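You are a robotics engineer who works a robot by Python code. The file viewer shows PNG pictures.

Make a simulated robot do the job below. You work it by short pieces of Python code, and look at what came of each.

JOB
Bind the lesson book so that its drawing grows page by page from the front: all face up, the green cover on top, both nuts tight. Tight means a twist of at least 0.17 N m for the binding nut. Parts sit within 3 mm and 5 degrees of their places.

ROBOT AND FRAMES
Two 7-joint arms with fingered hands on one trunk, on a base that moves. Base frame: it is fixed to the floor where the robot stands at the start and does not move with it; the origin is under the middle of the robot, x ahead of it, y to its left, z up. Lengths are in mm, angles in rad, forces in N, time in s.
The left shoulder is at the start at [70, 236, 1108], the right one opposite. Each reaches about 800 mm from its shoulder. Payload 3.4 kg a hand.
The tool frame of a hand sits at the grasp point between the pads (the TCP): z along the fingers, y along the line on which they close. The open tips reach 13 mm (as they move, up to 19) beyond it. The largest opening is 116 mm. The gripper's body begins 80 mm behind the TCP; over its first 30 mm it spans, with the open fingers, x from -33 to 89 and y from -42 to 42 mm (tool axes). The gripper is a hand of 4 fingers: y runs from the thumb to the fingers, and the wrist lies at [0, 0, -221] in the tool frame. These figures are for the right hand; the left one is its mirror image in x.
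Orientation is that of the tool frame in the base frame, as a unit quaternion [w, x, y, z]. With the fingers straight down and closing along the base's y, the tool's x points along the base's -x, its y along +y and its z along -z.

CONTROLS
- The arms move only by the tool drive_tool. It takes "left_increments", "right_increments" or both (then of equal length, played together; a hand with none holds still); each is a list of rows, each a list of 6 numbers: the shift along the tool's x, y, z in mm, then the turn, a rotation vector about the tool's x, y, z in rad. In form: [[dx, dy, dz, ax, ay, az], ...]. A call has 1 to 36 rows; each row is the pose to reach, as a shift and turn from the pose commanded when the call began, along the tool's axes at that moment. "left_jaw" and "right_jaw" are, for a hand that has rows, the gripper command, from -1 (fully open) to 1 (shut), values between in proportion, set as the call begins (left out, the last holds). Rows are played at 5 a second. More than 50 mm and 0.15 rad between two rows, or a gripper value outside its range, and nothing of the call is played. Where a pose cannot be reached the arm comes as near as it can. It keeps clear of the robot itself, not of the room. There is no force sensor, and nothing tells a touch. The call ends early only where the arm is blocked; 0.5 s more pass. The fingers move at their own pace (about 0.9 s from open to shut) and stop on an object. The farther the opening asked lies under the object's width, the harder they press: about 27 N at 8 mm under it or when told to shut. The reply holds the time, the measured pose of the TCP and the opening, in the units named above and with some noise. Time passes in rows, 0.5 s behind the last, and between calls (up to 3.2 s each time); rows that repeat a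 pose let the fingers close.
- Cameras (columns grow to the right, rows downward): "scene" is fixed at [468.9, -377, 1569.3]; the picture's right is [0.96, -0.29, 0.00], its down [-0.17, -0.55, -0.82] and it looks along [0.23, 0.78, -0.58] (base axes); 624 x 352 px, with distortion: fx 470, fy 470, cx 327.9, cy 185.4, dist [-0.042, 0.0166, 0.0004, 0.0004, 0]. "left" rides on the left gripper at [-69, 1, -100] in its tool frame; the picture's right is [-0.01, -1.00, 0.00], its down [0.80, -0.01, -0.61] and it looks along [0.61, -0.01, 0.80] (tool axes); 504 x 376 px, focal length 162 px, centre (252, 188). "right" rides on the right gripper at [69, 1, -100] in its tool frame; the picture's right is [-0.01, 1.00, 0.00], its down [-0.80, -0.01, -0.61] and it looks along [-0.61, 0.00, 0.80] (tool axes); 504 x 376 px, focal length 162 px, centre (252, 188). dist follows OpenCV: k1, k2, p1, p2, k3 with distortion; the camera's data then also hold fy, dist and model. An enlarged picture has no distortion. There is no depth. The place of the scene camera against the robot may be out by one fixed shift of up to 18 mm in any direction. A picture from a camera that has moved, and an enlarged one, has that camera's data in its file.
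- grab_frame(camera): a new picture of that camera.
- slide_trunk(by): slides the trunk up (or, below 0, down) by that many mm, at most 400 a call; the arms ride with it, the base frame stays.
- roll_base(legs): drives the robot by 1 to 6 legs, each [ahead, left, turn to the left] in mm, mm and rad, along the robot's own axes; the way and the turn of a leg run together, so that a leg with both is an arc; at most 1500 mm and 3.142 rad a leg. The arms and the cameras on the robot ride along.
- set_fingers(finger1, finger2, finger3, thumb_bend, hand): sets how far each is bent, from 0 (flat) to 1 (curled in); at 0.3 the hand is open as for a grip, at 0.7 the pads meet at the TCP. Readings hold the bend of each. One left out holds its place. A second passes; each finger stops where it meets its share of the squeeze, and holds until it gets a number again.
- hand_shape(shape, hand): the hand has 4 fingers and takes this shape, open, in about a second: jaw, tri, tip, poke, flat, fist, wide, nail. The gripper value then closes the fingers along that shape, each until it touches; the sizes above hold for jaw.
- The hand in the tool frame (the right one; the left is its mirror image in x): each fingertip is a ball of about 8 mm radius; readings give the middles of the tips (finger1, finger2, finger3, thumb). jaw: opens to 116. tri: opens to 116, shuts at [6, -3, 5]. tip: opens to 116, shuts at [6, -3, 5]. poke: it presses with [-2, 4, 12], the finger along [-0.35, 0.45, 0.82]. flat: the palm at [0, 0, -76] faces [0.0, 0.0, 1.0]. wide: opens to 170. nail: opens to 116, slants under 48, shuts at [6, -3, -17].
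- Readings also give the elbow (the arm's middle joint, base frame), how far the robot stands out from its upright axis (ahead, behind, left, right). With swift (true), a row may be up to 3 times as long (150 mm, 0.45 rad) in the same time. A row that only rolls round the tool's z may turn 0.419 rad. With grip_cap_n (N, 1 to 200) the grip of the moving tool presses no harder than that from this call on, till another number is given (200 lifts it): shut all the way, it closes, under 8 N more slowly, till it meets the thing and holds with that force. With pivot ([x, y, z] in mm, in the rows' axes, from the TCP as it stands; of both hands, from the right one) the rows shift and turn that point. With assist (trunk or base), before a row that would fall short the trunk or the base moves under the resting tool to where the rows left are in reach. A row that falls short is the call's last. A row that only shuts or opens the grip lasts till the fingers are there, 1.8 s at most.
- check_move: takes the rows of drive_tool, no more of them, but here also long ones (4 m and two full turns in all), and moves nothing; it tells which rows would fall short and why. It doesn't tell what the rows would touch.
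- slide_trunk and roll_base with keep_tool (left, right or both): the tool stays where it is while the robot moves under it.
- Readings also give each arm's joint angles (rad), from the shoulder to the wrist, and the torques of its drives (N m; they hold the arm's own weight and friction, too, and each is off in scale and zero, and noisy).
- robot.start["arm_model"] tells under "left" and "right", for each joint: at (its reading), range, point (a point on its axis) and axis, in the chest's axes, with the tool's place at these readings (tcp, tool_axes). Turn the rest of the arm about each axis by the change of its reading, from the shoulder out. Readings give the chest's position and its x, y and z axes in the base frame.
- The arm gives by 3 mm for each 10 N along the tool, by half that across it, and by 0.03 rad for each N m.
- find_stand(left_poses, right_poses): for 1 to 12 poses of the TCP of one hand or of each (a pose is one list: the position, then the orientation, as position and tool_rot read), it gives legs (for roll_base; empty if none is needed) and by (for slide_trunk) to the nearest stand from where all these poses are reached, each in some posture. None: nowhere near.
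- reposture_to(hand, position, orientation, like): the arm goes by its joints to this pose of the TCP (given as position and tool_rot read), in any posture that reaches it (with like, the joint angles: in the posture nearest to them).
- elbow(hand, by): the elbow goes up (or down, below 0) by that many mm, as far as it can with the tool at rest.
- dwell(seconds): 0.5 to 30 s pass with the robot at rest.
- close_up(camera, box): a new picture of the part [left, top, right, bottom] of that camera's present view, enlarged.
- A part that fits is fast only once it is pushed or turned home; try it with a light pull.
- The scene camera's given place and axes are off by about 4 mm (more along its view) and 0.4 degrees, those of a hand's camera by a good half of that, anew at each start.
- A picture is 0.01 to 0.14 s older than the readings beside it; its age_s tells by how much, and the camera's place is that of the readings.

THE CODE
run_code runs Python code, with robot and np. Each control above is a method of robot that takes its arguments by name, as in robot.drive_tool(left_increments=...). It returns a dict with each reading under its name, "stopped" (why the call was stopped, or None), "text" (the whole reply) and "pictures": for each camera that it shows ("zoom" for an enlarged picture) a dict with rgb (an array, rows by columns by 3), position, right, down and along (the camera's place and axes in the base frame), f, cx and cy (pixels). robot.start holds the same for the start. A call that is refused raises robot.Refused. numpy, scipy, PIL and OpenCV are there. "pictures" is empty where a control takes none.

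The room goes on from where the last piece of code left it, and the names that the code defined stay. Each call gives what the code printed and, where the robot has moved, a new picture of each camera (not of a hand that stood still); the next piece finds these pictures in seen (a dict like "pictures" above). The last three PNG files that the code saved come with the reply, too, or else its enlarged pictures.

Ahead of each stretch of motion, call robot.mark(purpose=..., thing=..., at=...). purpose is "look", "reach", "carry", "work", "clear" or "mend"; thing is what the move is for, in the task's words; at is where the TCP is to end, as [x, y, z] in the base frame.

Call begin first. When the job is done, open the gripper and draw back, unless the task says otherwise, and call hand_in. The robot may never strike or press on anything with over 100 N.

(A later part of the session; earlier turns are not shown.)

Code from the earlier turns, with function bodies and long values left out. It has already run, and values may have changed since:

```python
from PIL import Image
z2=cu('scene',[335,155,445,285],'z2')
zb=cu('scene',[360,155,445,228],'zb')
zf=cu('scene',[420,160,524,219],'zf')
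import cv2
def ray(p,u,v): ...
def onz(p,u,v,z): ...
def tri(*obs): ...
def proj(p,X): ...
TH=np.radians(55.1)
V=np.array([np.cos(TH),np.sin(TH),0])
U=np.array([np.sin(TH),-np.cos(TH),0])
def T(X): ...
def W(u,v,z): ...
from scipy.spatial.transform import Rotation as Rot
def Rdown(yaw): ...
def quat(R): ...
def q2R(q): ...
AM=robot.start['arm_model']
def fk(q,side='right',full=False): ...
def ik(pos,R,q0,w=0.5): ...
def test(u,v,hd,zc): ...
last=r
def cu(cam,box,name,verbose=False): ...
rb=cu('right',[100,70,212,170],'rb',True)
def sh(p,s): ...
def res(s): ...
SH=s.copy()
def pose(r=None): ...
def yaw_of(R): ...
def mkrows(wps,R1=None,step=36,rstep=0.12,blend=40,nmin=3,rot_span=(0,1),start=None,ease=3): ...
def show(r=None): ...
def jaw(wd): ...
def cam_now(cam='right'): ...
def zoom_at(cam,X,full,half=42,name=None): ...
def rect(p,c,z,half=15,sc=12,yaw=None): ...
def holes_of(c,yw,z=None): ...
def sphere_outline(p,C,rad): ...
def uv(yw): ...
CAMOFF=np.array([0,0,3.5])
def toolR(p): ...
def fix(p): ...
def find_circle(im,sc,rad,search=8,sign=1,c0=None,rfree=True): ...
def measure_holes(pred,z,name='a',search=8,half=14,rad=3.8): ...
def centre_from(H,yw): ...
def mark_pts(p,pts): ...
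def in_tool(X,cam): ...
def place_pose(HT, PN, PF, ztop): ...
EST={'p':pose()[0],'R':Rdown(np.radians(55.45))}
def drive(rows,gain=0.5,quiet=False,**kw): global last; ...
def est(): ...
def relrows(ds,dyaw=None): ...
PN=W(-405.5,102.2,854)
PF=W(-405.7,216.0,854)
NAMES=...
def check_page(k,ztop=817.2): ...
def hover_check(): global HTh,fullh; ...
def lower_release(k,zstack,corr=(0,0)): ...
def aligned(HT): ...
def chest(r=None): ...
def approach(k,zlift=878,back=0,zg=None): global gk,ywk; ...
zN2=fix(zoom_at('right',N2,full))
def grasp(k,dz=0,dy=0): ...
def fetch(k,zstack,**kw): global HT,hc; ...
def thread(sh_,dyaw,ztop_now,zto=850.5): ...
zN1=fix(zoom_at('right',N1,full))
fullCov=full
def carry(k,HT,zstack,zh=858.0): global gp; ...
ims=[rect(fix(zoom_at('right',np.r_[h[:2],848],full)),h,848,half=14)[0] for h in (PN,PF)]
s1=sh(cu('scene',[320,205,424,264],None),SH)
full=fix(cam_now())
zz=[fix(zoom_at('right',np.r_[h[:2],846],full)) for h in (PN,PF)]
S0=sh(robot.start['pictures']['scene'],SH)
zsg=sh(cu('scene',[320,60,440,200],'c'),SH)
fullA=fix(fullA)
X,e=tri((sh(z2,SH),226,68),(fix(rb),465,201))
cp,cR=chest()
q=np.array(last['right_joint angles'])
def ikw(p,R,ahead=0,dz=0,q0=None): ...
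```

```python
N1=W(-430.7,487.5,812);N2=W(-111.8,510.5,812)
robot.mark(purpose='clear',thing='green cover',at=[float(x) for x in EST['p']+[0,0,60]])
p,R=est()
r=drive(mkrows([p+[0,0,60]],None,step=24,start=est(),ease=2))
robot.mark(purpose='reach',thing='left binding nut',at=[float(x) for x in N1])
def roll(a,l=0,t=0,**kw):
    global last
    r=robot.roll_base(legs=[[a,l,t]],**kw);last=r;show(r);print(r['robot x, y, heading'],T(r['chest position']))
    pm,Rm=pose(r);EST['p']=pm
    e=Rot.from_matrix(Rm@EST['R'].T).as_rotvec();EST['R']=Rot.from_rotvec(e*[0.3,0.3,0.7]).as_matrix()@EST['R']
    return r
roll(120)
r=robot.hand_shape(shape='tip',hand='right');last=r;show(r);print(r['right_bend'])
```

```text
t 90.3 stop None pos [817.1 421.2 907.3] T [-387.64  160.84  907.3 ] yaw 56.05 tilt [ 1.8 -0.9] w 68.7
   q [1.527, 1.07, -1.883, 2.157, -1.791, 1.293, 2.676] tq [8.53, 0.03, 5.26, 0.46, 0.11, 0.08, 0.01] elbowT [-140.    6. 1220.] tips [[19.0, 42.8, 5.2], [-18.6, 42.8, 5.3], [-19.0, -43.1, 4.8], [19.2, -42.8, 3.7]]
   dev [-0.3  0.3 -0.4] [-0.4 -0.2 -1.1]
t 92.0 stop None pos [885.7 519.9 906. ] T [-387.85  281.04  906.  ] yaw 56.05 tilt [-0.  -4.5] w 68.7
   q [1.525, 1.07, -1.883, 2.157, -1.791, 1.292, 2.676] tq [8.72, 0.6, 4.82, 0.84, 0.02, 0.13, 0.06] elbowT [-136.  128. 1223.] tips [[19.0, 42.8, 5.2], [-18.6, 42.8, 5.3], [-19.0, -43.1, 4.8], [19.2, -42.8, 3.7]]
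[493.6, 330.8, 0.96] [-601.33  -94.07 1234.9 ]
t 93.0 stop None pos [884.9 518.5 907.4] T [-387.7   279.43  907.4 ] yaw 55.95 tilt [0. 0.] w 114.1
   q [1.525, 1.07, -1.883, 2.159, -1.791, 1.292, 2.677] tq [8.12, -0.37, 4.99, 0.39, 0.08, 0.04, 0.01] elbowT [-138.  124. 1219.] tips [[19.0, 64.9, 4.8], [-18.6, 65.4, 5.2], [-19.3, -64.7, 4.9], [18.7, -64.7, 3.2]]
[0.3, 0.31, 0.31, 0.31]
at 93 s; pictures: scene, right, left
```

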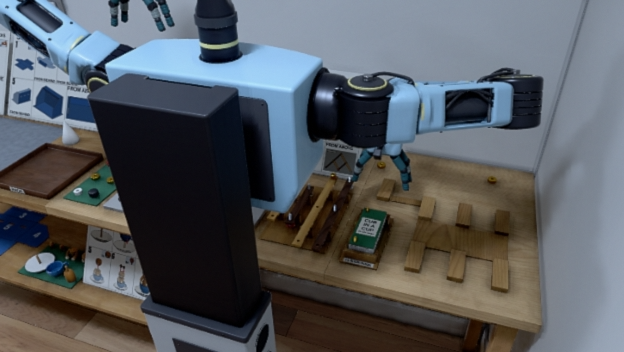

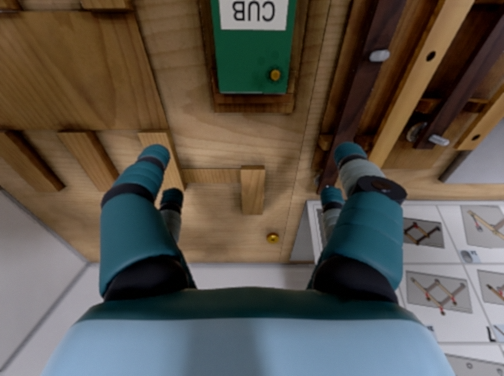

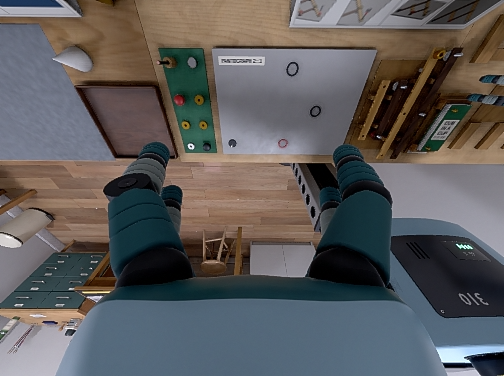

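```python
full=fix(cam_now());zN1c=fix(zoom_at('right',N1,full,name='a'));print(proj(zN1c,N1))
LEAN=np.radians(8)
Rn1=Rot.from_rotvec(V*LEAN).as_matrix()@Rdown(TH+np.pi/2)
print(Rn1[:,2]@U,Rn1[:,0]@U)
hov=W(-424,487.5,865)
rows=mkrows([W(-390,420,897),hov],Rn1,step=30,rstep=0.14,blend=60,start=est(),rot_span=(0,0.8),ease=2)
print(len(rows),robot.check_move(right_increments=rows)['text'])
r=drive(rows,right_jaw=jaw(44));print(r['right_bend'])
```

```text
[250.87 188.61]
-0.13917310096006547 0.9902680687415701
16 every row is in reach
right fingertips at the last pose, as now bent (base frame): [[952.0, 644.0, 859.0], [921.0, 666.0, 865.0], [995.0, 772.0, 865.0], [1026.0, 751.0, 861.0]]
t 96.5 stop None pos [974.8 708.  867.9] T [-422.39  486.29  867.9 ] yaw 144.98 tilt [-142.    -0.6] w 42.9
   q [1.386, 0.478, -1.752, 1.019, -1.443, 1.182, 0.51] tq [13.91, 0.48, 4.42, -0.26, 0.05, -0.14, 0.1] elbowT [-264.  225. 1182.] tips [[19.4, 30.1, 4.6], [-19.0, 29.3, 5.0], [-18.5, -29.0, 5.4], [19.7, -29.5, 4.9]]
   dev [ 1.6 -1.2  2.9] [ 0.9  2.8 -2. ]
[0.55, 0.55, 0.55, 0.55]
at 97 s; pictures: scene, right, a.png
```

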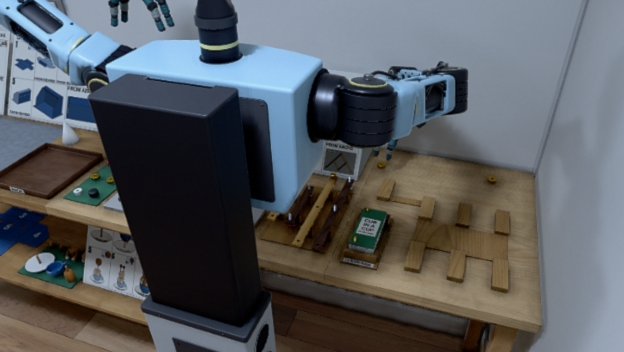

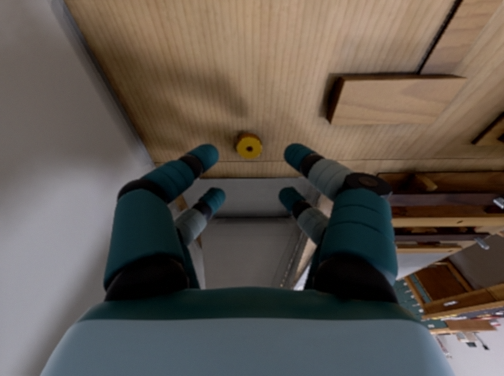

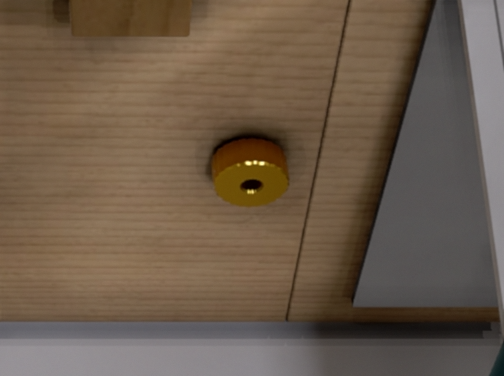

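```python
full=fix(cam_now());zN1d=fix(zoom_at('right',N1,full))
im,back=rect(zN1d,N1,812,half=20)
sc_,x,y,r_=find_circle(im,12,12.4,4);print(T(back(x,y)),r_/12,sc_)
sc2,x2,y2,r2_=find_circle(im,12,2.6,4,c0=(x,y));print(T(back(x2,y2)),r2_/12,sc2)
cv2.circle(im,(int(x*16),int(y*16)),int(r_*16),(255,0,0),1,cv2.LINE_AA,4)
Image.fromarray(im).save('a.png')
print(T(tri((zN1c,251,186),(zN1d,*proj(zN1d,back(x,y))),(zN1,256.5,184))[0]))
s1=sh(cu('scene',[320,50,500,190],'b'),SH)
# wrist motor size from the start picture
cp0=np.array(robot.start['chest position']);cR0=np.array(robot.start['chest axes']).T
wp=cp0+cR0@np.array(AM['right']['point'][5]);ax=cR0@np.array(AM['right']['axis'][5])
im0=np.ascontiguousarray(S0['rgb'][60:240,170:330]);im0=cv2.resize(im0,None,fx=4,fy=4,interpolation=cv2.INTER_CUBIC)
e1=np.array([0,0,1.]);e2=np.cross(ax,e1)
for s_ in (-40,40):
    for t in np.linspace(0,2*np.pi,40):
        q_=(proj(S0,wp+s_*ax+38*(np.cos(t)*e1+np.sin(t)*e2))-[170,60])*4;cv2.circle(im0,(int(q_[0]),int(q_[1])),2,(255,0,0),-1)
Image.fromarray(im0).save('c.png')
```

```text
[-432.7   491.42  812.  ] 12.4 0.2446612684063838
[-428.53  489.54  812.  ] 2.391666666666667 0.822267091872445
[-432.11  491.03  809.68]
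at 97 s; pictures: a.png, b.png, c.png
```

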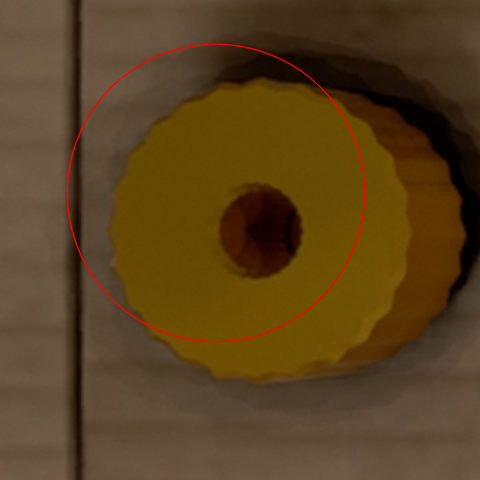

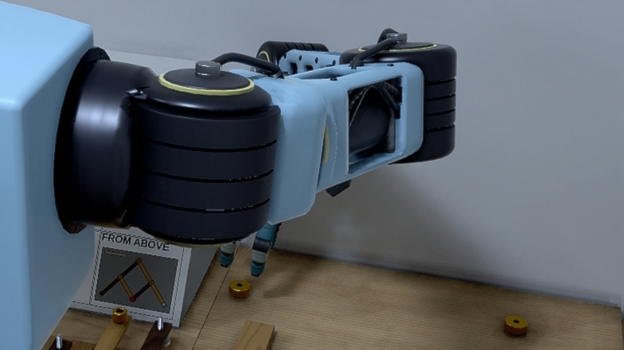

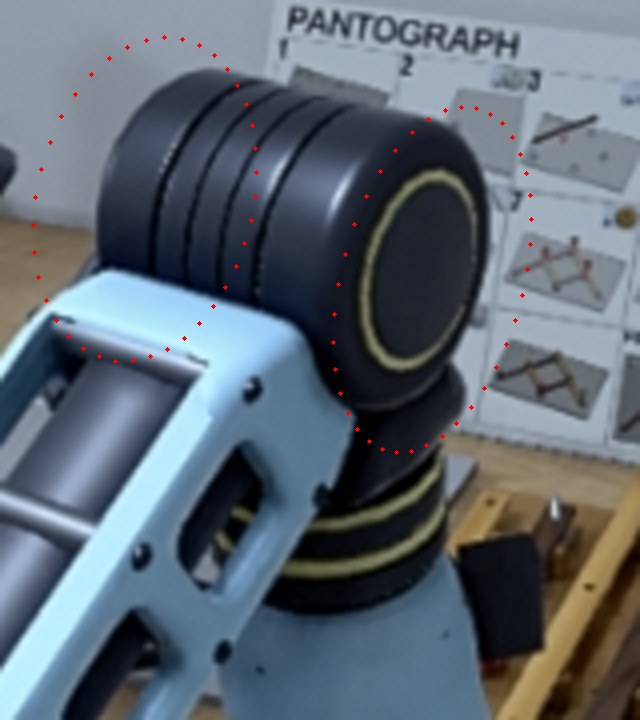

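```python
def find_nut(pred,z,name='a',cam=None,half=20,search=5):
    full=fix(cam_now());zc_=fix(zoom_at('right',np.r_[pred[:2],z],full,half=42))
    im,back=rect(zc_,pred,z,half=half)
    f=im.astype(float);hsv=cv2.cvtColor(im,cv2.COLOR_RGB2HSV).astype(float)
    feat=np.clip((f[...,1]-f[...,2])/(f[...,0]+f[...,1]+f[...,2]+20)*600,0,255)  # yellow top face
    sc_,x,y,r_=find_circle(np.repeat(feat[...,None],3,2),12,12.3,search,sign=-1)
    X=back(x,y);im=np.clip(im*(200/max(60,np.percentile(im,97))),0,255).astype(np.uint8)
    cv2.circle(im,(int(x*16),int(y*16)),int(r_*16),(255,0,0),1,cv2.LINE_AA,4);cv2.circle(im,(int(x*16),int(y*16)),int(3*12*16),(255,0,0),1,cv2.LINE_AA,4)
    if name: Image.fromarray(np.hstack([im[:376] if False else im,cv2.resize(zc_['rgb'],(int(504*im.shape[0]/376),im.shape[0]))])).save(name+'.png')
    print('nut T',T(X),'r %.2f'%(r_/12),'score %.2f'%sc_,'in tool',in_tool(X,full).round(1))
    return X,full
Nn=W(-429.3,488.0,812)
Rn=Rdown(TH+np.pi/2)
g=np.r_[(Nn+19*U)[:2],814.0]
robot.mark(purpose='reach',thing='left binding nut',at=[float(x) for x in g])
rows=mkrows([g+[0,0,22],g],Rn,step=14,blend=18,start=est(),rot_span=(0,0.65),ease=2)
r=drive(rows)
X,full=find_nut(Nn,812)
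s1=cu('scene',[335,125,439,184],'b')
```

```text
t 98.3 stop None pos [984.8 701.5 814.8] T [-410.47  486.68  814.8 ] yaw 145.09 tilt [3.2 3.1] w 42.9
   q [1.311, 0.339, -1.824, 0.829, -1.529, 1.152, 0.513] tq [13.79, -0.44, 3.85, -0.5, -0.05, -0.12, 0.0] elbowT [-303.  232. 1158.] tips [[19.4, 30.1, 4.6], [-19.0, 29.3, 5.0], [-18.5, -29.0, 5.4], [19.7, -29.5, 4.9]]
   dev [-0.2 -1.3  0.8] [ 0.7 -4.4 -0.2]
nut T [-429.26  487.54  812.  ] r 12.55 score 0.93 in tool [-18.3  -0.1   2.1]
at 98 s; pictures: scene, right, a.png, b.png
```

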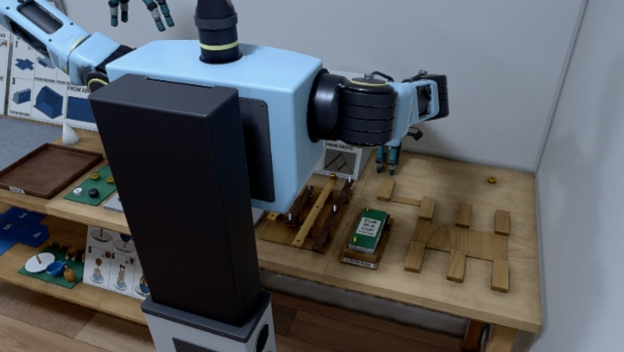

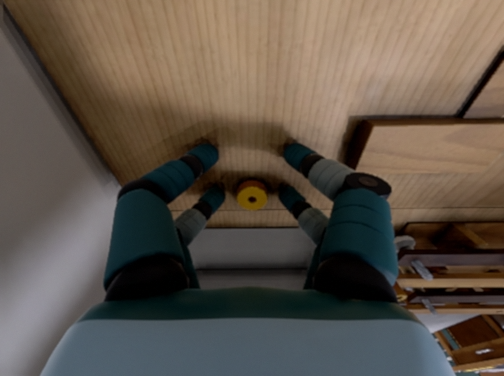

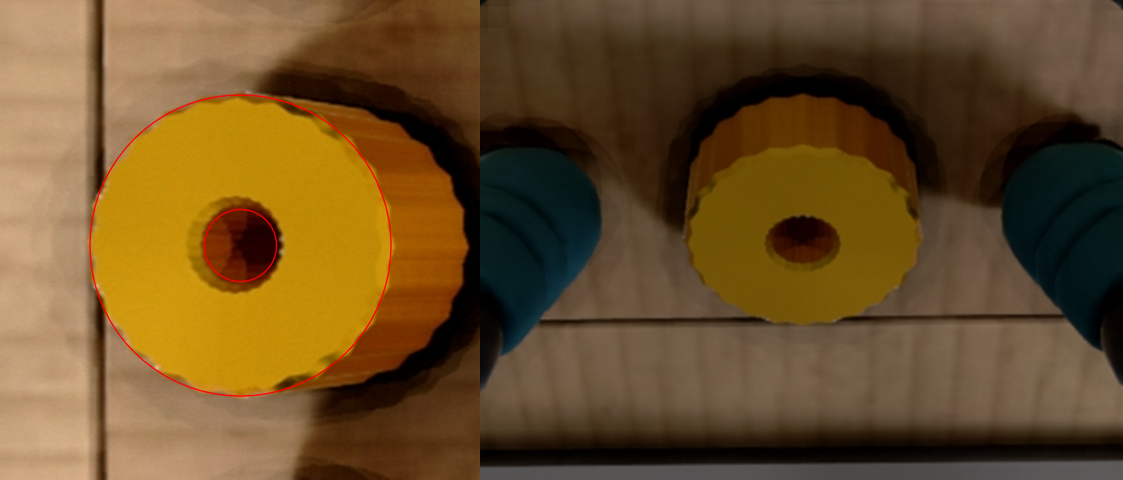

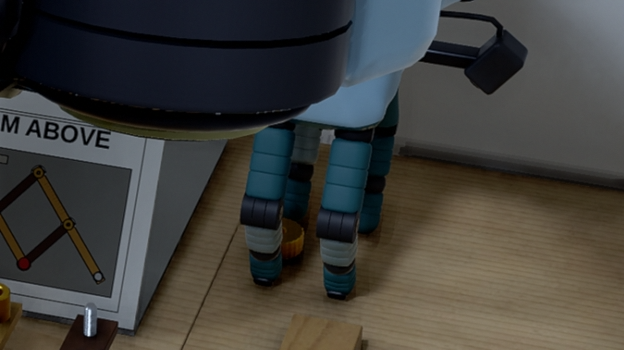

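```python
r=drive([[0.0,0,0.3,0,0,0]]*5,right_jaw=1,grip_cap_n=7);print(r['right_bend'])
X,full=find_nut(Nn,812)
s1=cu('scene',[335,125,439,184],'b')
```

```text
t 100.7 stop None pos [984.8 701.5 815.1] T [-410.47  486.68  815.1 ] yaw 145.09 tilt [3.2 3.1] w 2.7
   q [1.312, 0.34, -1.826, 0.831, -1.529, 1.152, 0.513] tq [13.38, 0.49, 3.93, -0.29, 0.04, -0.04, 0.02] elbowT [-303.  232. 1158.] tips [[19.3, 8.0, 5.0], [-19.2, 18.9, 3.5], [-18.7, -17.6, 3.7], [19.3, -3.0, 3.5]]
   dev [-0.1 -0.7  1. ] [ 0.5 -3.3 -0.2]
[0.7, 0.62, 0.64, 0.7]
nut T [-430.34  486.63  812.  ] r 12.30 score 0.75 in tool [-19.4   0.8   2.4]
at 101 s; pictures: scene, right, a.png, b.png
```

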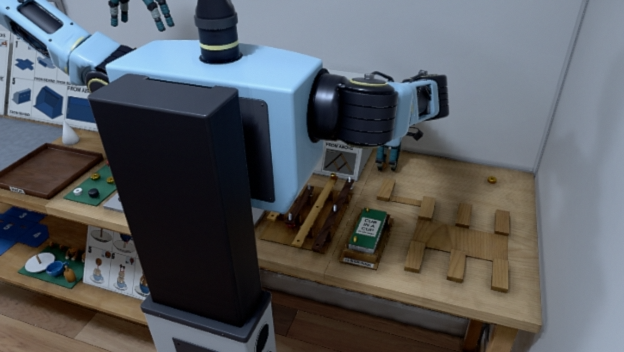

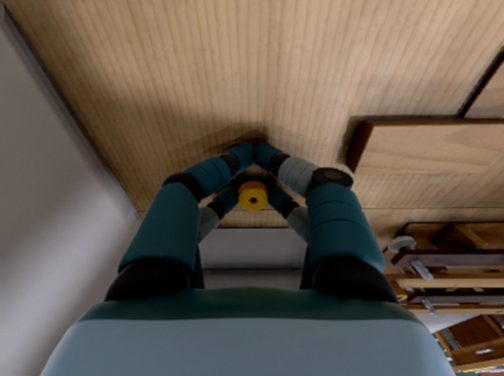

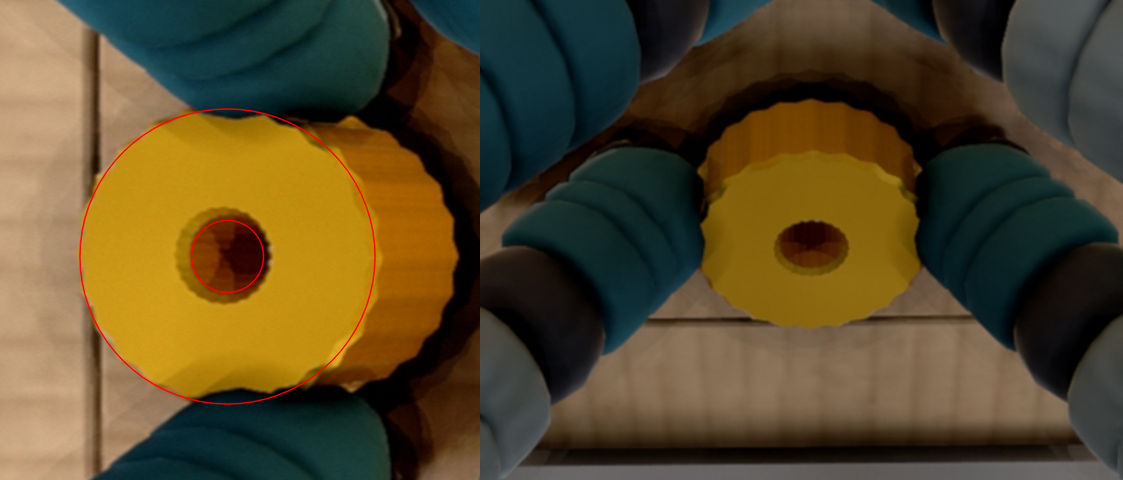

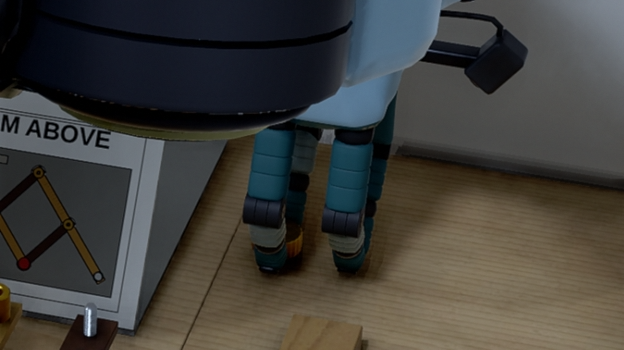

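```python
robot.mark(purpose='carry',thing='left binding nut',at=[float(x) for x in PF+[0,0,14]])
r=drive(relrows([(0,0,3),(0.5,0,9),(1,0,16)]))
def nut_in_hand(zt=3.0,name='a'):
    c=fix(cam_now());R=toolR(c);tcp=c['position']-R@(np.array([69.2,0.6,-100.2])+CAMOFF)
    P=tcp+R@np.array([-19.2,0.6,zt])
    return find_nut(P,P[2],name=name)
X,full=nut_in_hand()
s1=cu('scene',[335,125,439,184],'b')
```

```text
t 101.8 stop None pos [986.1 700.8 830.6] T [-409.01  486.85  830.6 ] yaw 145.09 tilt [2.6 5. ] w 3.2
   q [1.347, 0.38, -1.824, 0.902, -1.532, 1.175, 0.543] tq [14.42, -0.38, 4.43, -0.69, 0.01, 0.05, 0.05] elbowT [-289.  226. 1168.] tips [[18.4, 8.4, 3.8], [-19.2, 18.9, 3.5], [-18.7, -17.6, 3.7], [19.3, -3.0, 3.5]]
   dev [ 0.4 -0.2 -0. ] [ 2.3 -3.1 -0.1]
nut T [-427.81  486.03  827.88] r 12.47 score 0.71 in tool [-19.7   0.5   3. ]
at 102 s; pictures: scene, right, a.png, b.png
```

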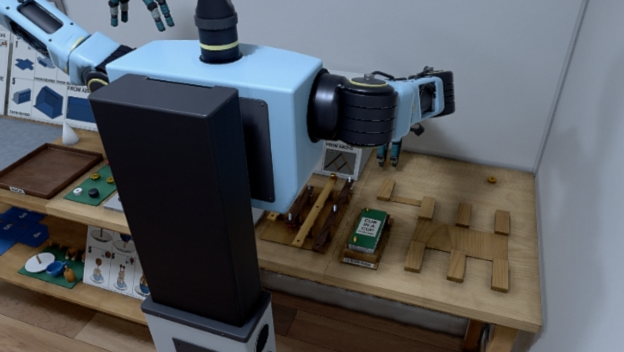

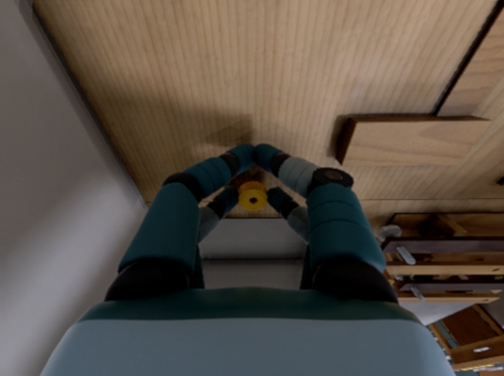

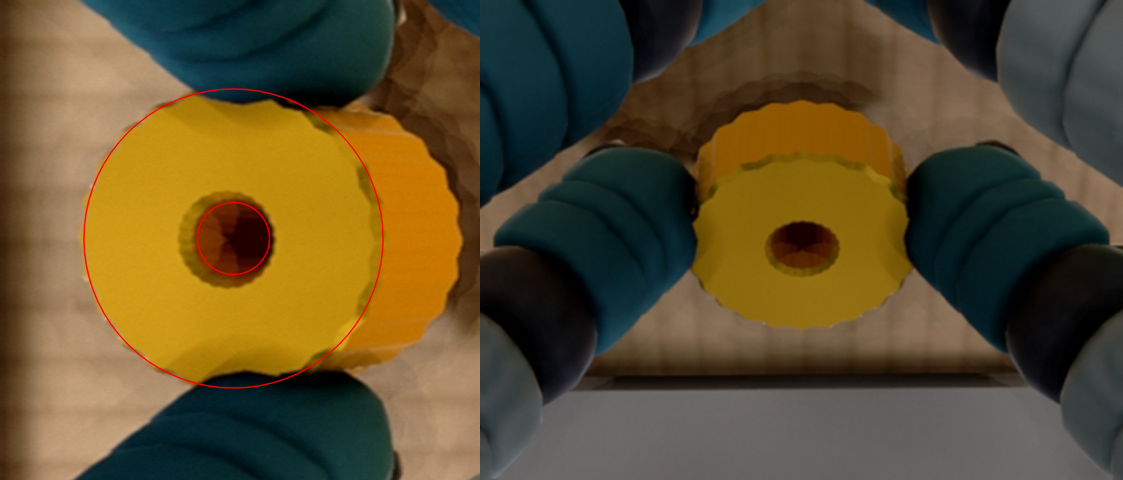

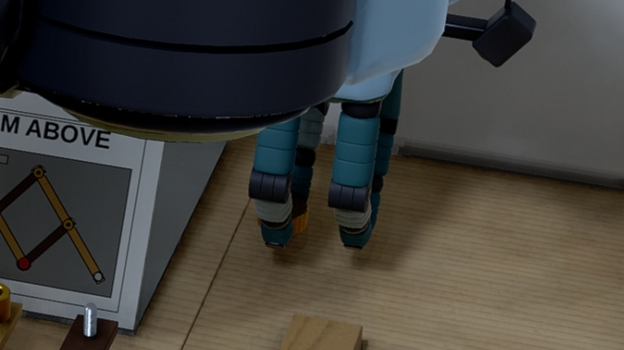

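```python
NT=np.array([-19.5,0.5,2.7])   # nut top centre in the tool
def carry_rows(wps,dyaw,n,fpos,frot,Rend=None):
    # path of the nut point through wps; yaw change dyaw (anticlockwise +)
    p0,R0=est();n0=p0+R0@NT
    tmp=mkrows(wps,None,step=1e-3,start=(n0,np.eye(3)),blend=45,ease=0)  # 36 even samples
    path=np.vstack([np.zeros(3),np.array(tmp)[:,:3]]);sl=np.r_[0,np.cumsum(np.linalg.norm(np.diff(path,axis=0),axis=1))]
    tilt=Rot.from_matrix(Rdown(yaw_of(R0))@R0.T).as_rotvec()
    rows=[];poses=[]
    for a,b in zip(fpos,frot):
        nn=n0+np.array([np.interp(a*sl[-1],sl,path[:,j]) for j in range(3)])
        Rw=Rot.from_rotvec([0,0,dyaw*b]).as_matrix()@Rot.from_rotvec(tilt*b).as_matrix()@R0
        pw=nn-Rw@NT;rv=Rot.from_matrix(R0.T@Rw).as_rotvec()
        rows.append([float(x) for x in np.r_[R0.T@(pw-p0),rv]]);poses.append((pw,Rw))
    return rows,poses
n=31
wr=np.array([min(1,(i+0.6)/2.6,(n-i)/2.5) for i in range(n)]);frot=np.cumsum(wr)/wr.sum()
wp_=np.array([min(1,(i+1)/3.)*min(1,(n-i)/20.)**1.3 for i in range(n)]);fpos=np.cumsum(wp_)/wp_.sum()
dyaw=np.radians(228)
n0=EST['p']+EST['R']@NT;t0=T(n0)
rows,poses=carry_rows([W(t0[0]+8,t0[1]-25,880),W(-400,330,900),np.r_[PF[:2],890.5]],dyaw,n,fpos,frot)
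print(np.diff(np.r_[0,frot]).max()*dyaw)
pts=np.array([[x,y,z] for x in(-33,33) for y,z in((-62,-55),(62,-55),(42,-80),(-42,-80),(42,-123),(-42,-123))]+[[89,15,-100],[89,-15,-100]])
for i,(pw,Rw) in enumerate(poses):
    X=np.array([T(pw+Rw@p_) for p_ in pts]);front=(390+(X[:,2]-803)*0.59-X[:,1])*0.86
    if i%2==0: print(i,T(pw).round(0),'sign clearance',np.maximum(X[:,0]+479,front).min().round(0),'max v',X[:,1].max().round(0))
print(robot.check_move(right_increments=rows)['text'])
```

```text
0.13700095081862287
0 [-409.  485.  835.] sign clearance 35.0 max v 548.0
2 [-406.  477.  858.] sign clearance 26.0 max v 545.0
4 [-403.  459.  878.] sign clearance 17.0 max v 529.0
6 [-401.  435.  889.] sign clearance 17.0 max v 509.0
8 [-401.  407.  894.] sign clearance 40.0 max v 492.0
10 [-401.  378.  898.] sign clearance 47.0 max v 468.0
12 [-404.  349.  900.] sign clearance 60.0 max v 438.0
14 [-408.  321.  900.] sign clearance 83.0 max v 410.0
16 [-414.  296.  899.] sign clearance 103.0 max v 378.0
18 [-419.  274.  897.] sign clearance 116.0 max v 343.0
20 [-422.  254.  896.] sign clearance 131.0 max v 324.0
22 [-424.  237.  895.] sign clearance 149.0 max v 303.0
24 [-424.  223.  894.] sign clearance 161.0 max v 289.0
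26 [-423.  212.  894.] sign clearance 167.0 max v 282.0
28 [-421.  205.  893.] sign clearance 174.0 max v 274.0
30 [-418.  201.  893.] sign clearance 179.0 max v 267.0
right hand would fall short: row 25, 26, 27, 28, 29, 30, 31 (row 25: joint 6, 7 at its end (1 is at the shoulder); short by 1.0 mm and 0.855 rad; another posture of the arm reaches the last pose; with assist the robot looks for a place from which the rows are in reach)
right fingertips at the last pose, as now bent (base frame): [[795.0, 475.0, 889.0], [829.0, 495.0, 889.0], [837.0, 460.0, 889.0], [797.0, 465.0, 889.0]]
at 102 s; pictures: scene
```

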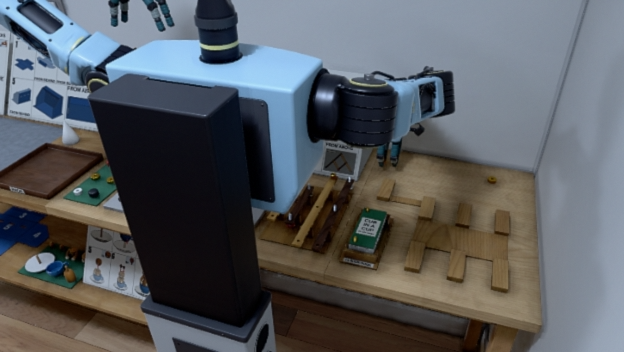

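```python
def unwrap_rows(rows):
    out=[];prev=np.zeros(3)
    for r_ in rows:
        rv=np.array(r_[3:]);a=np.linalg.norm(rv)
        if a>1e-9:
            ax=rv/a;c=[ax*(a+2*np.pi*k) for k in(-1,0,1)];rv=min(c,key=lambda v:np.linalg.norm(v-prev))
        prev=rv;out.append(list(r_[:3])+[float(x) for x in rv])
    return out
rows=unwrap_rows(rows)
print(np.round(rows[-9:],3))
print(robot.check_move(right_increments=rows)['text'])
```

```text
[[-14.75 249.54 -64.77   0.    -0.    -2.99]
 [-15.14 256.93 -64.39   0.    -0.    -3.13]
 [-15.12 263.56 -64.08   0.    -0.    -3.27]
 [-14.7  269.42 -63.82   0.    -0.    -3.4 ]
 [-13.89 274.49 -63.61   0.    -0.    -3.54]
 [-12.72 278.76 -63.46   0.    -0.    -3.68]
 [-11.22 282.24 -63.35   0.01  -0.    -3.81]
 [ -9.79 284.58 -63.29   0.01  -0.    -3.92]
 [ -9.02 285.61 -63.27   0.01  -0.    -3.98]]
every row is in reach
right fingertips at the last pose, as now bent (base frame): [[795.0, 475.0, 889.0], [829.0, 495.0, 889.0], [837.0, 460.0, 889.0], [797.0, 465.0, 889.0]]
at 102 s; pictures: scene
```

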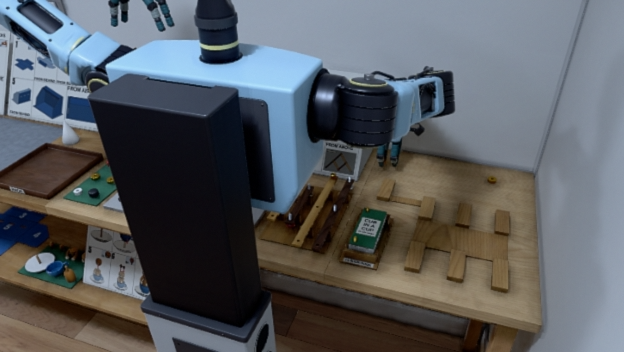

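```python
r=drive(rows)
X,full=nut_in_hand(2.7)
zp=fix(zoom_at('right',PF,full))
im,back=rect(zp,PF,853.5,half=10,sc=24)
im=np.clip(255*(im/255.)**0.6,0,255).astype(np.uint8)
for r_ in (3.0,1.9): cv2.circle(im,(240,240),int(r_*24),(255,0,0),1)
Image.fromarray(im).save('b.png')
s1=sh(cu('scene',[320,180,424,239],None),SH)
Image.fromarray(cv2.resize(mark_pts(s1,[PF,X,X-[0,0,11]]),None,fx=2,fy=2,interpolation=cv2.INTER_CUBIC)).save('c.png')
```

```text
t 108.4 stop None pos [813.6 472.5 893.2] T [-419.86  200.91  893.2 ] yaw 13.09 tilt [-4.1  1.7] w 3.2
   q [1.67, 1.016, -2.162, 2.405, -1.927, 1.194, -2.538] tq [6.58, -1.01, 4.38, 1.25, 0.08, 0.03, -0.05] elbowT [-144.  134. 1235.] tips [[18.4, 8.4, 3.8], [-19.2, 18.9, 3.5], [-18.7, -17.6, 3.7], [19.3, -3.0, 3.5]]
   dev [-1.5 -0.3  0. ] [ 3.7  2.4 -0.1]
nut T [-406.32  216.88  892.03] r 12.22 score 0.75 in tool [-20.3   0.4   2.7]
at 108 s; pictures: scene, right, a.png, b.png, c.png
```

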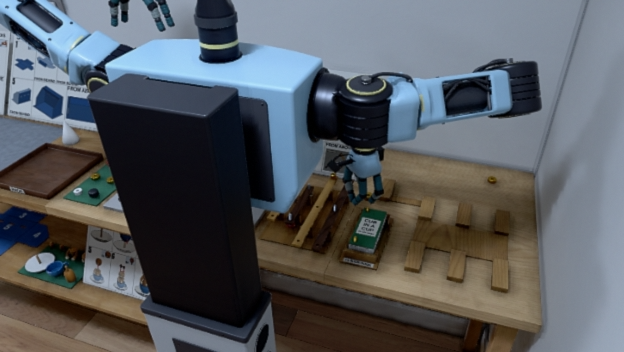

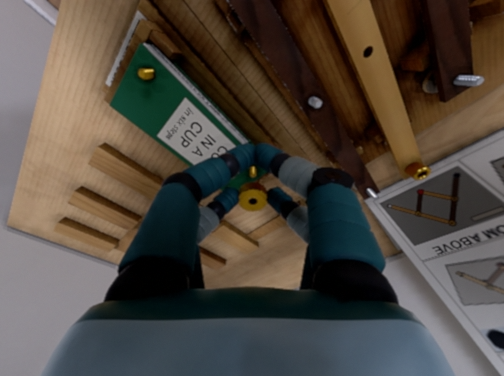

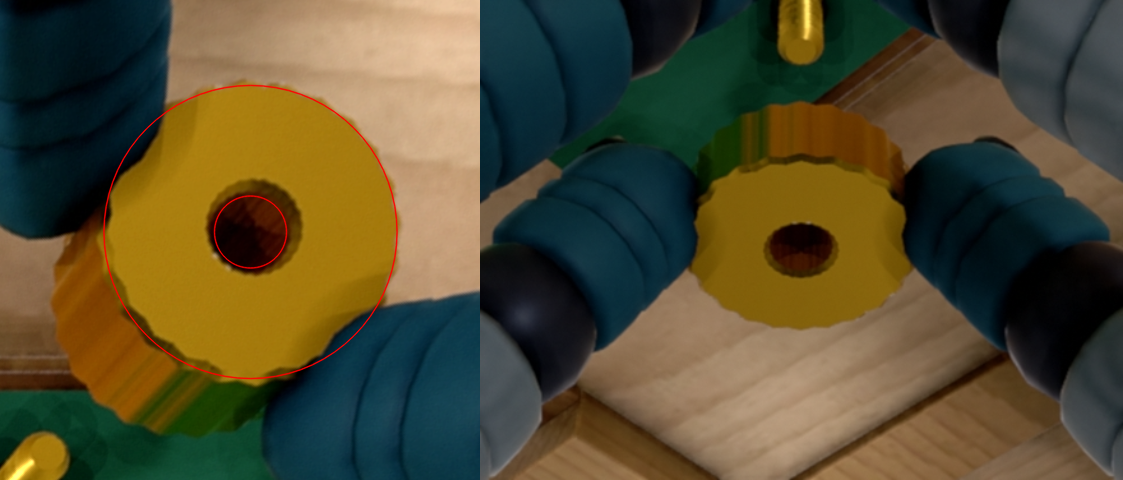

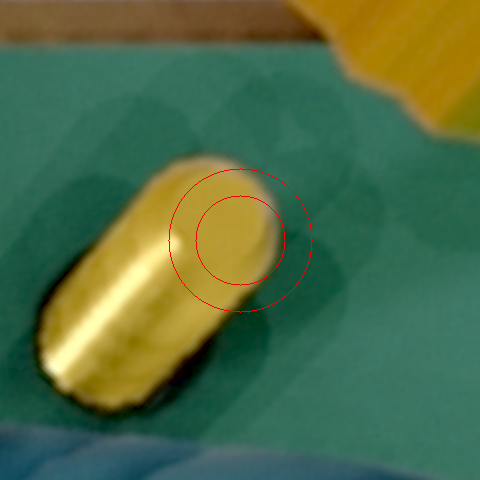

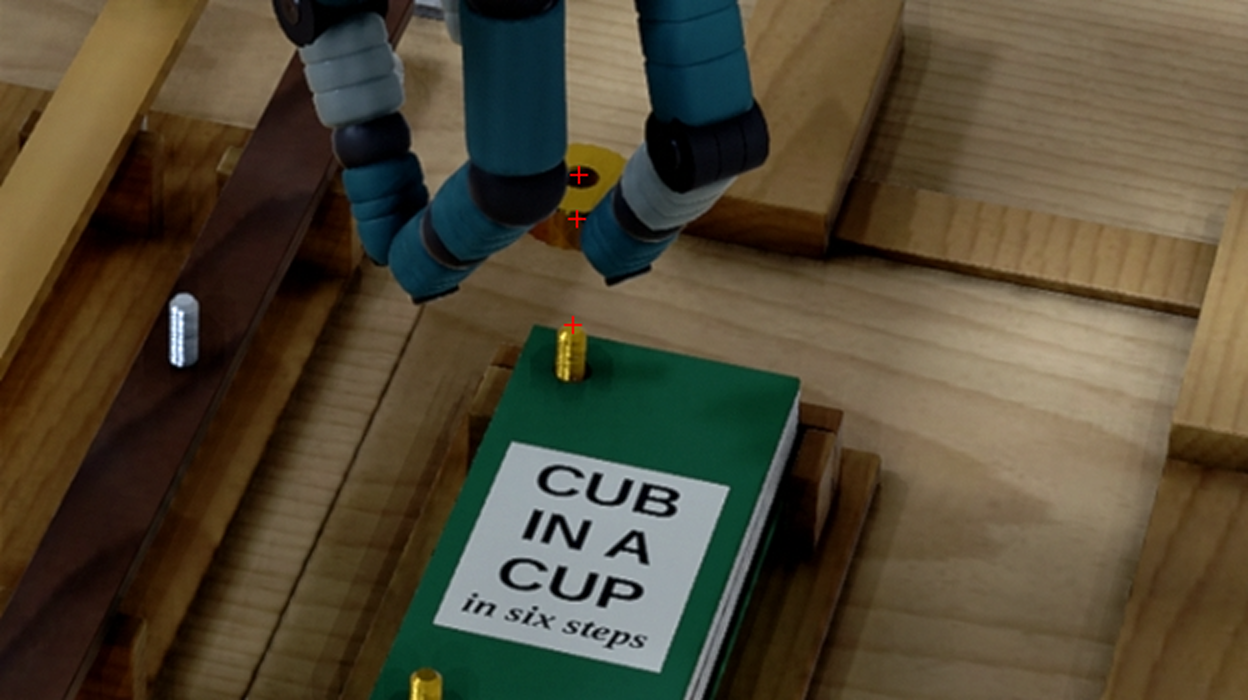

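```python
r=drive(relrows([(-0.3,-0.2,-4),(-0.7,-0.4,-11),(-0.7,-0.4,-18),(-0.7,-0.4,-23),(-0.7,-0.4,-26),(-0.7,-0.4,-27.5)]))
def look(name='c',box=(320,185,424,244)):
    s1=sh(cu('scene',box,None),SH)
    Image.fromarray(cv2.resize(mark_pts(s1,[PF,PN]),None,fx=2,fy=2,interpolation=cv2.INTER_CUBIC)).save(name+'.png');return s1
X,full=nut_in_hand(2.7);s1=look()
```

```text
t 109.8 stop None pos [814.9 472.2 866.1] T [-418.62  201.41  866.1 ] yaw 12.97 tilt [-2.8  0.2] w 3.2
   q [1.6, 0.981, -2.19, 2.356, -2.005, 1.147, -2.513] tq [6.61, -1.08, 3.96, 1.28, -0.08, -0.12, 0.06] elbowT [-150.  145. 1226.] tips [[18.4, 8.4, 3.8], [-19.2, 18.9, 3.5], [-18.7, -17.6, 3.7], [19.3, -3.0, 3.5]]
   dev [1.2 0.8 0.4] [ 0.8  1.6 -2.1]
nut T [-406.94  215.87  864.27] r 12.22 score 0.71 in tool [-20.3   0.4   2.7]
at 110 s; pictures: scene, right, a.png, c.png
```

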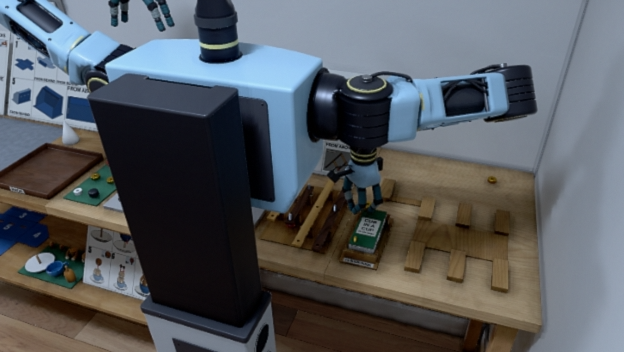

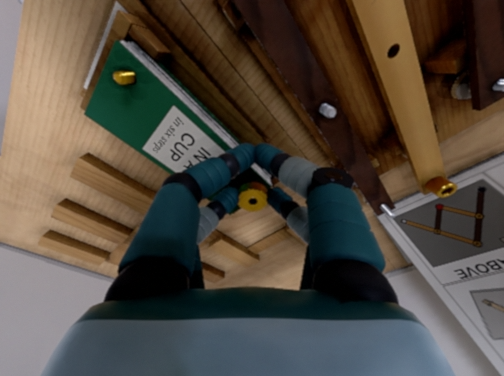

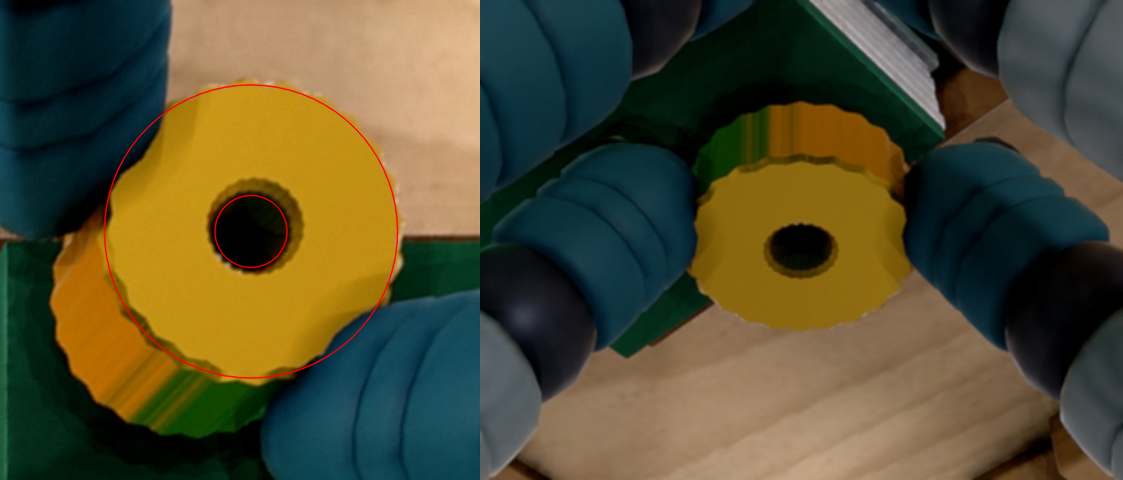

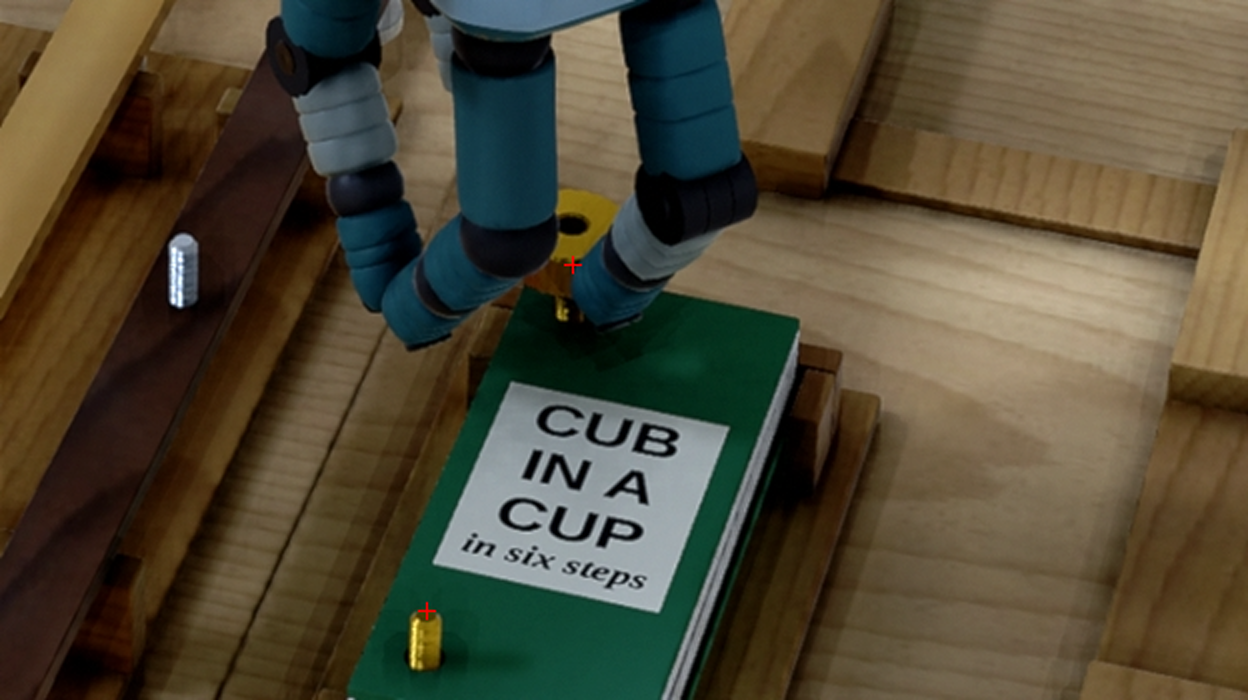

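```python
r=drive(relrows([(0,0,-1.5),(0,0,-3),(0,0,-4)]),gain=0.0)
X,full=nut_in_hand(2.7);s1=look()
```

```text
t 111.0 stop None pos [813.2 472.1 861.5] T [-419.96  200.35  861.5 ] yaw 12.97 tilt [-2.8  0.2] w 3.2
   q [1.588, 0.972, -2.194, 2.344, -2.019, 1.138, -2.51] tq [6.3, -0.58, 3.71, 1.68, 0.13, -0.08, 0.02] elbowT [-152.  145. 1221.] tips [[18.4, 8.4, 3.8], [-19.2, 18.9, 3.5], [-18.7, -17.6, 3.7], [19.3, -3.0, 3.5]]
   dev [-0.7 -0.7 -0.4] [ 0.6  1.2 -1.6]
nut T [-406.13  216.24  858.79] r 12.18 score 0.62 in tool [-21.6   0.9   2.7]
at 111 s; pictures: scene, right, a.png, c.png
```

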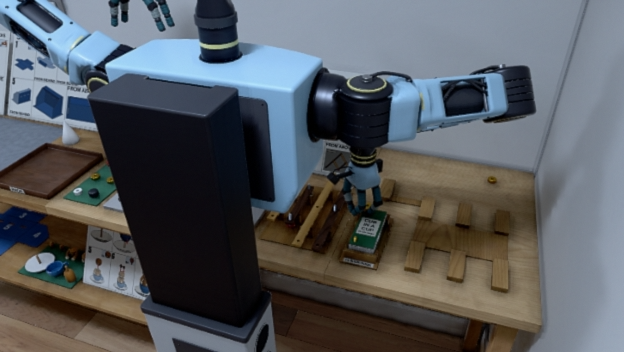

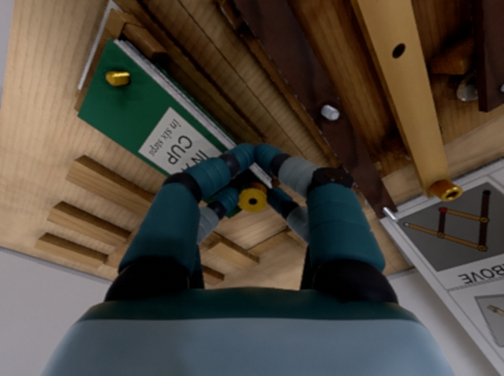

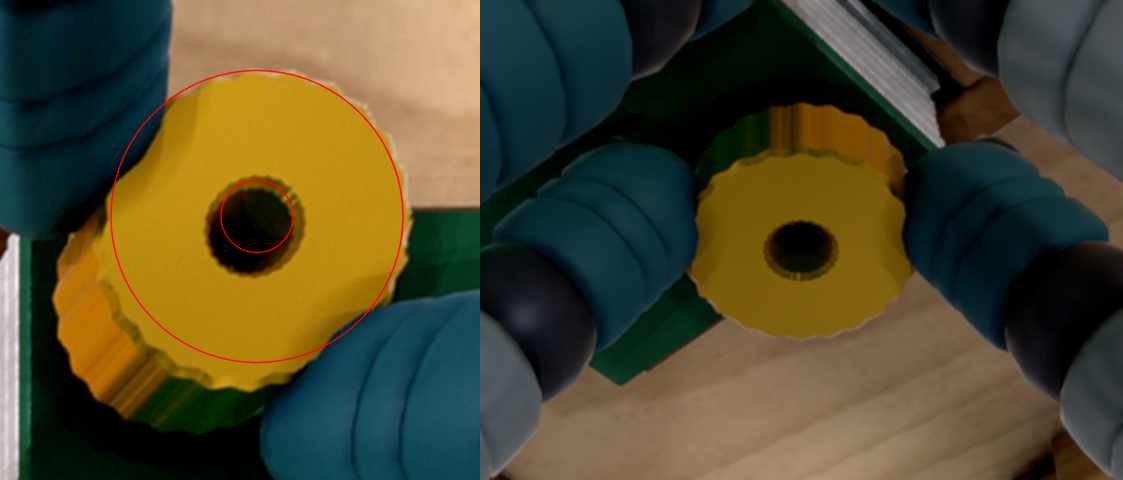

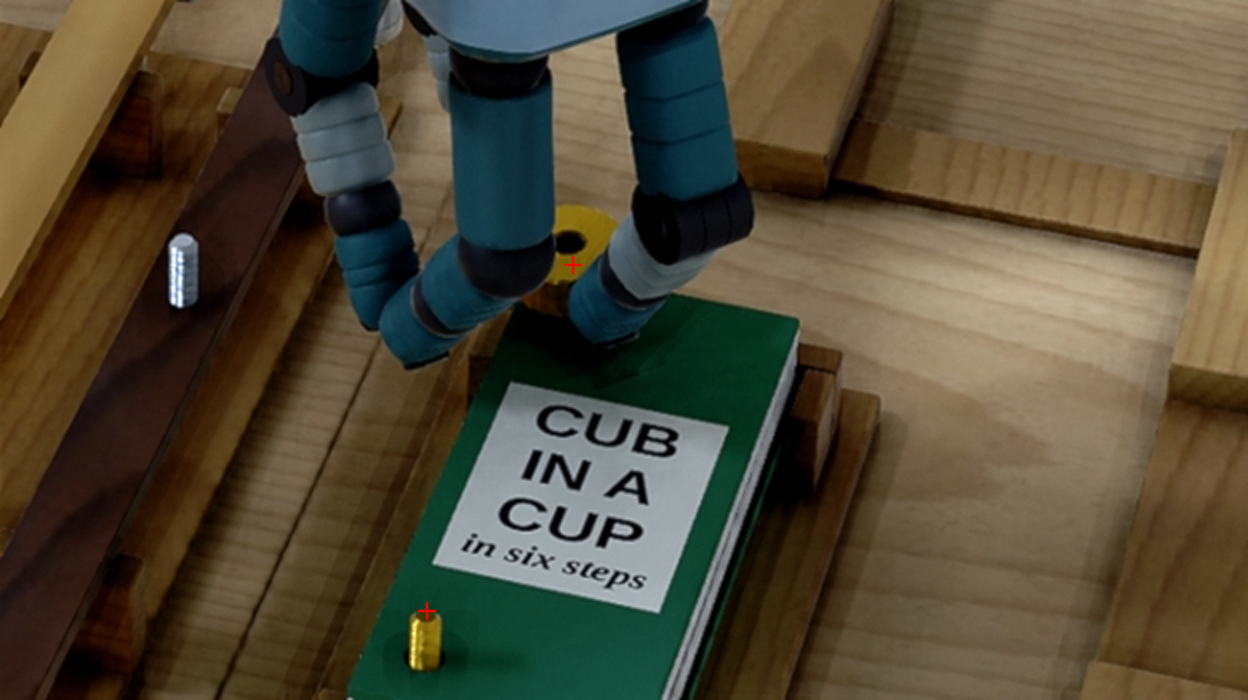

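```python
r=drive(relrows([(0.6,0.6,-0.5),(0.6,0.6,-1.5),(0.6,0.6,-2.5)]),gain=0.0)
X,full=nut_in_hand(2.7);s1=look()
```

```text
t 111.8 stop None pos [813.7 473.  858.9] T [-420.07  201.38  858.9 ] yaw 12.97 tilt [-4.3 -1.1] w 3.2
   q [1.583, 0.972, -2.197, 2.339, -2.023, 1.133, -2.512] tq [6.47, -0.69, 3.88, 1.15, -0.04, -0.15, 0.09] elbowT [-153.  143. 1219.] tips [[18.4, 8.4, 3.8], [-19.2, 18.9, 3.5], [-18.7, -17.6, 3.7], [19.3, -3.0, 3.5]]
   dev [-1.4 -0.2 -0.5] [ 0.4  3.2 -1.6]
nut T [-406.21  215.39  856.99] r 12.34 score 0.69 in tool [-20.8   0.5   2.7]
at 112 s; pictures: scene, a.png, c.png
```

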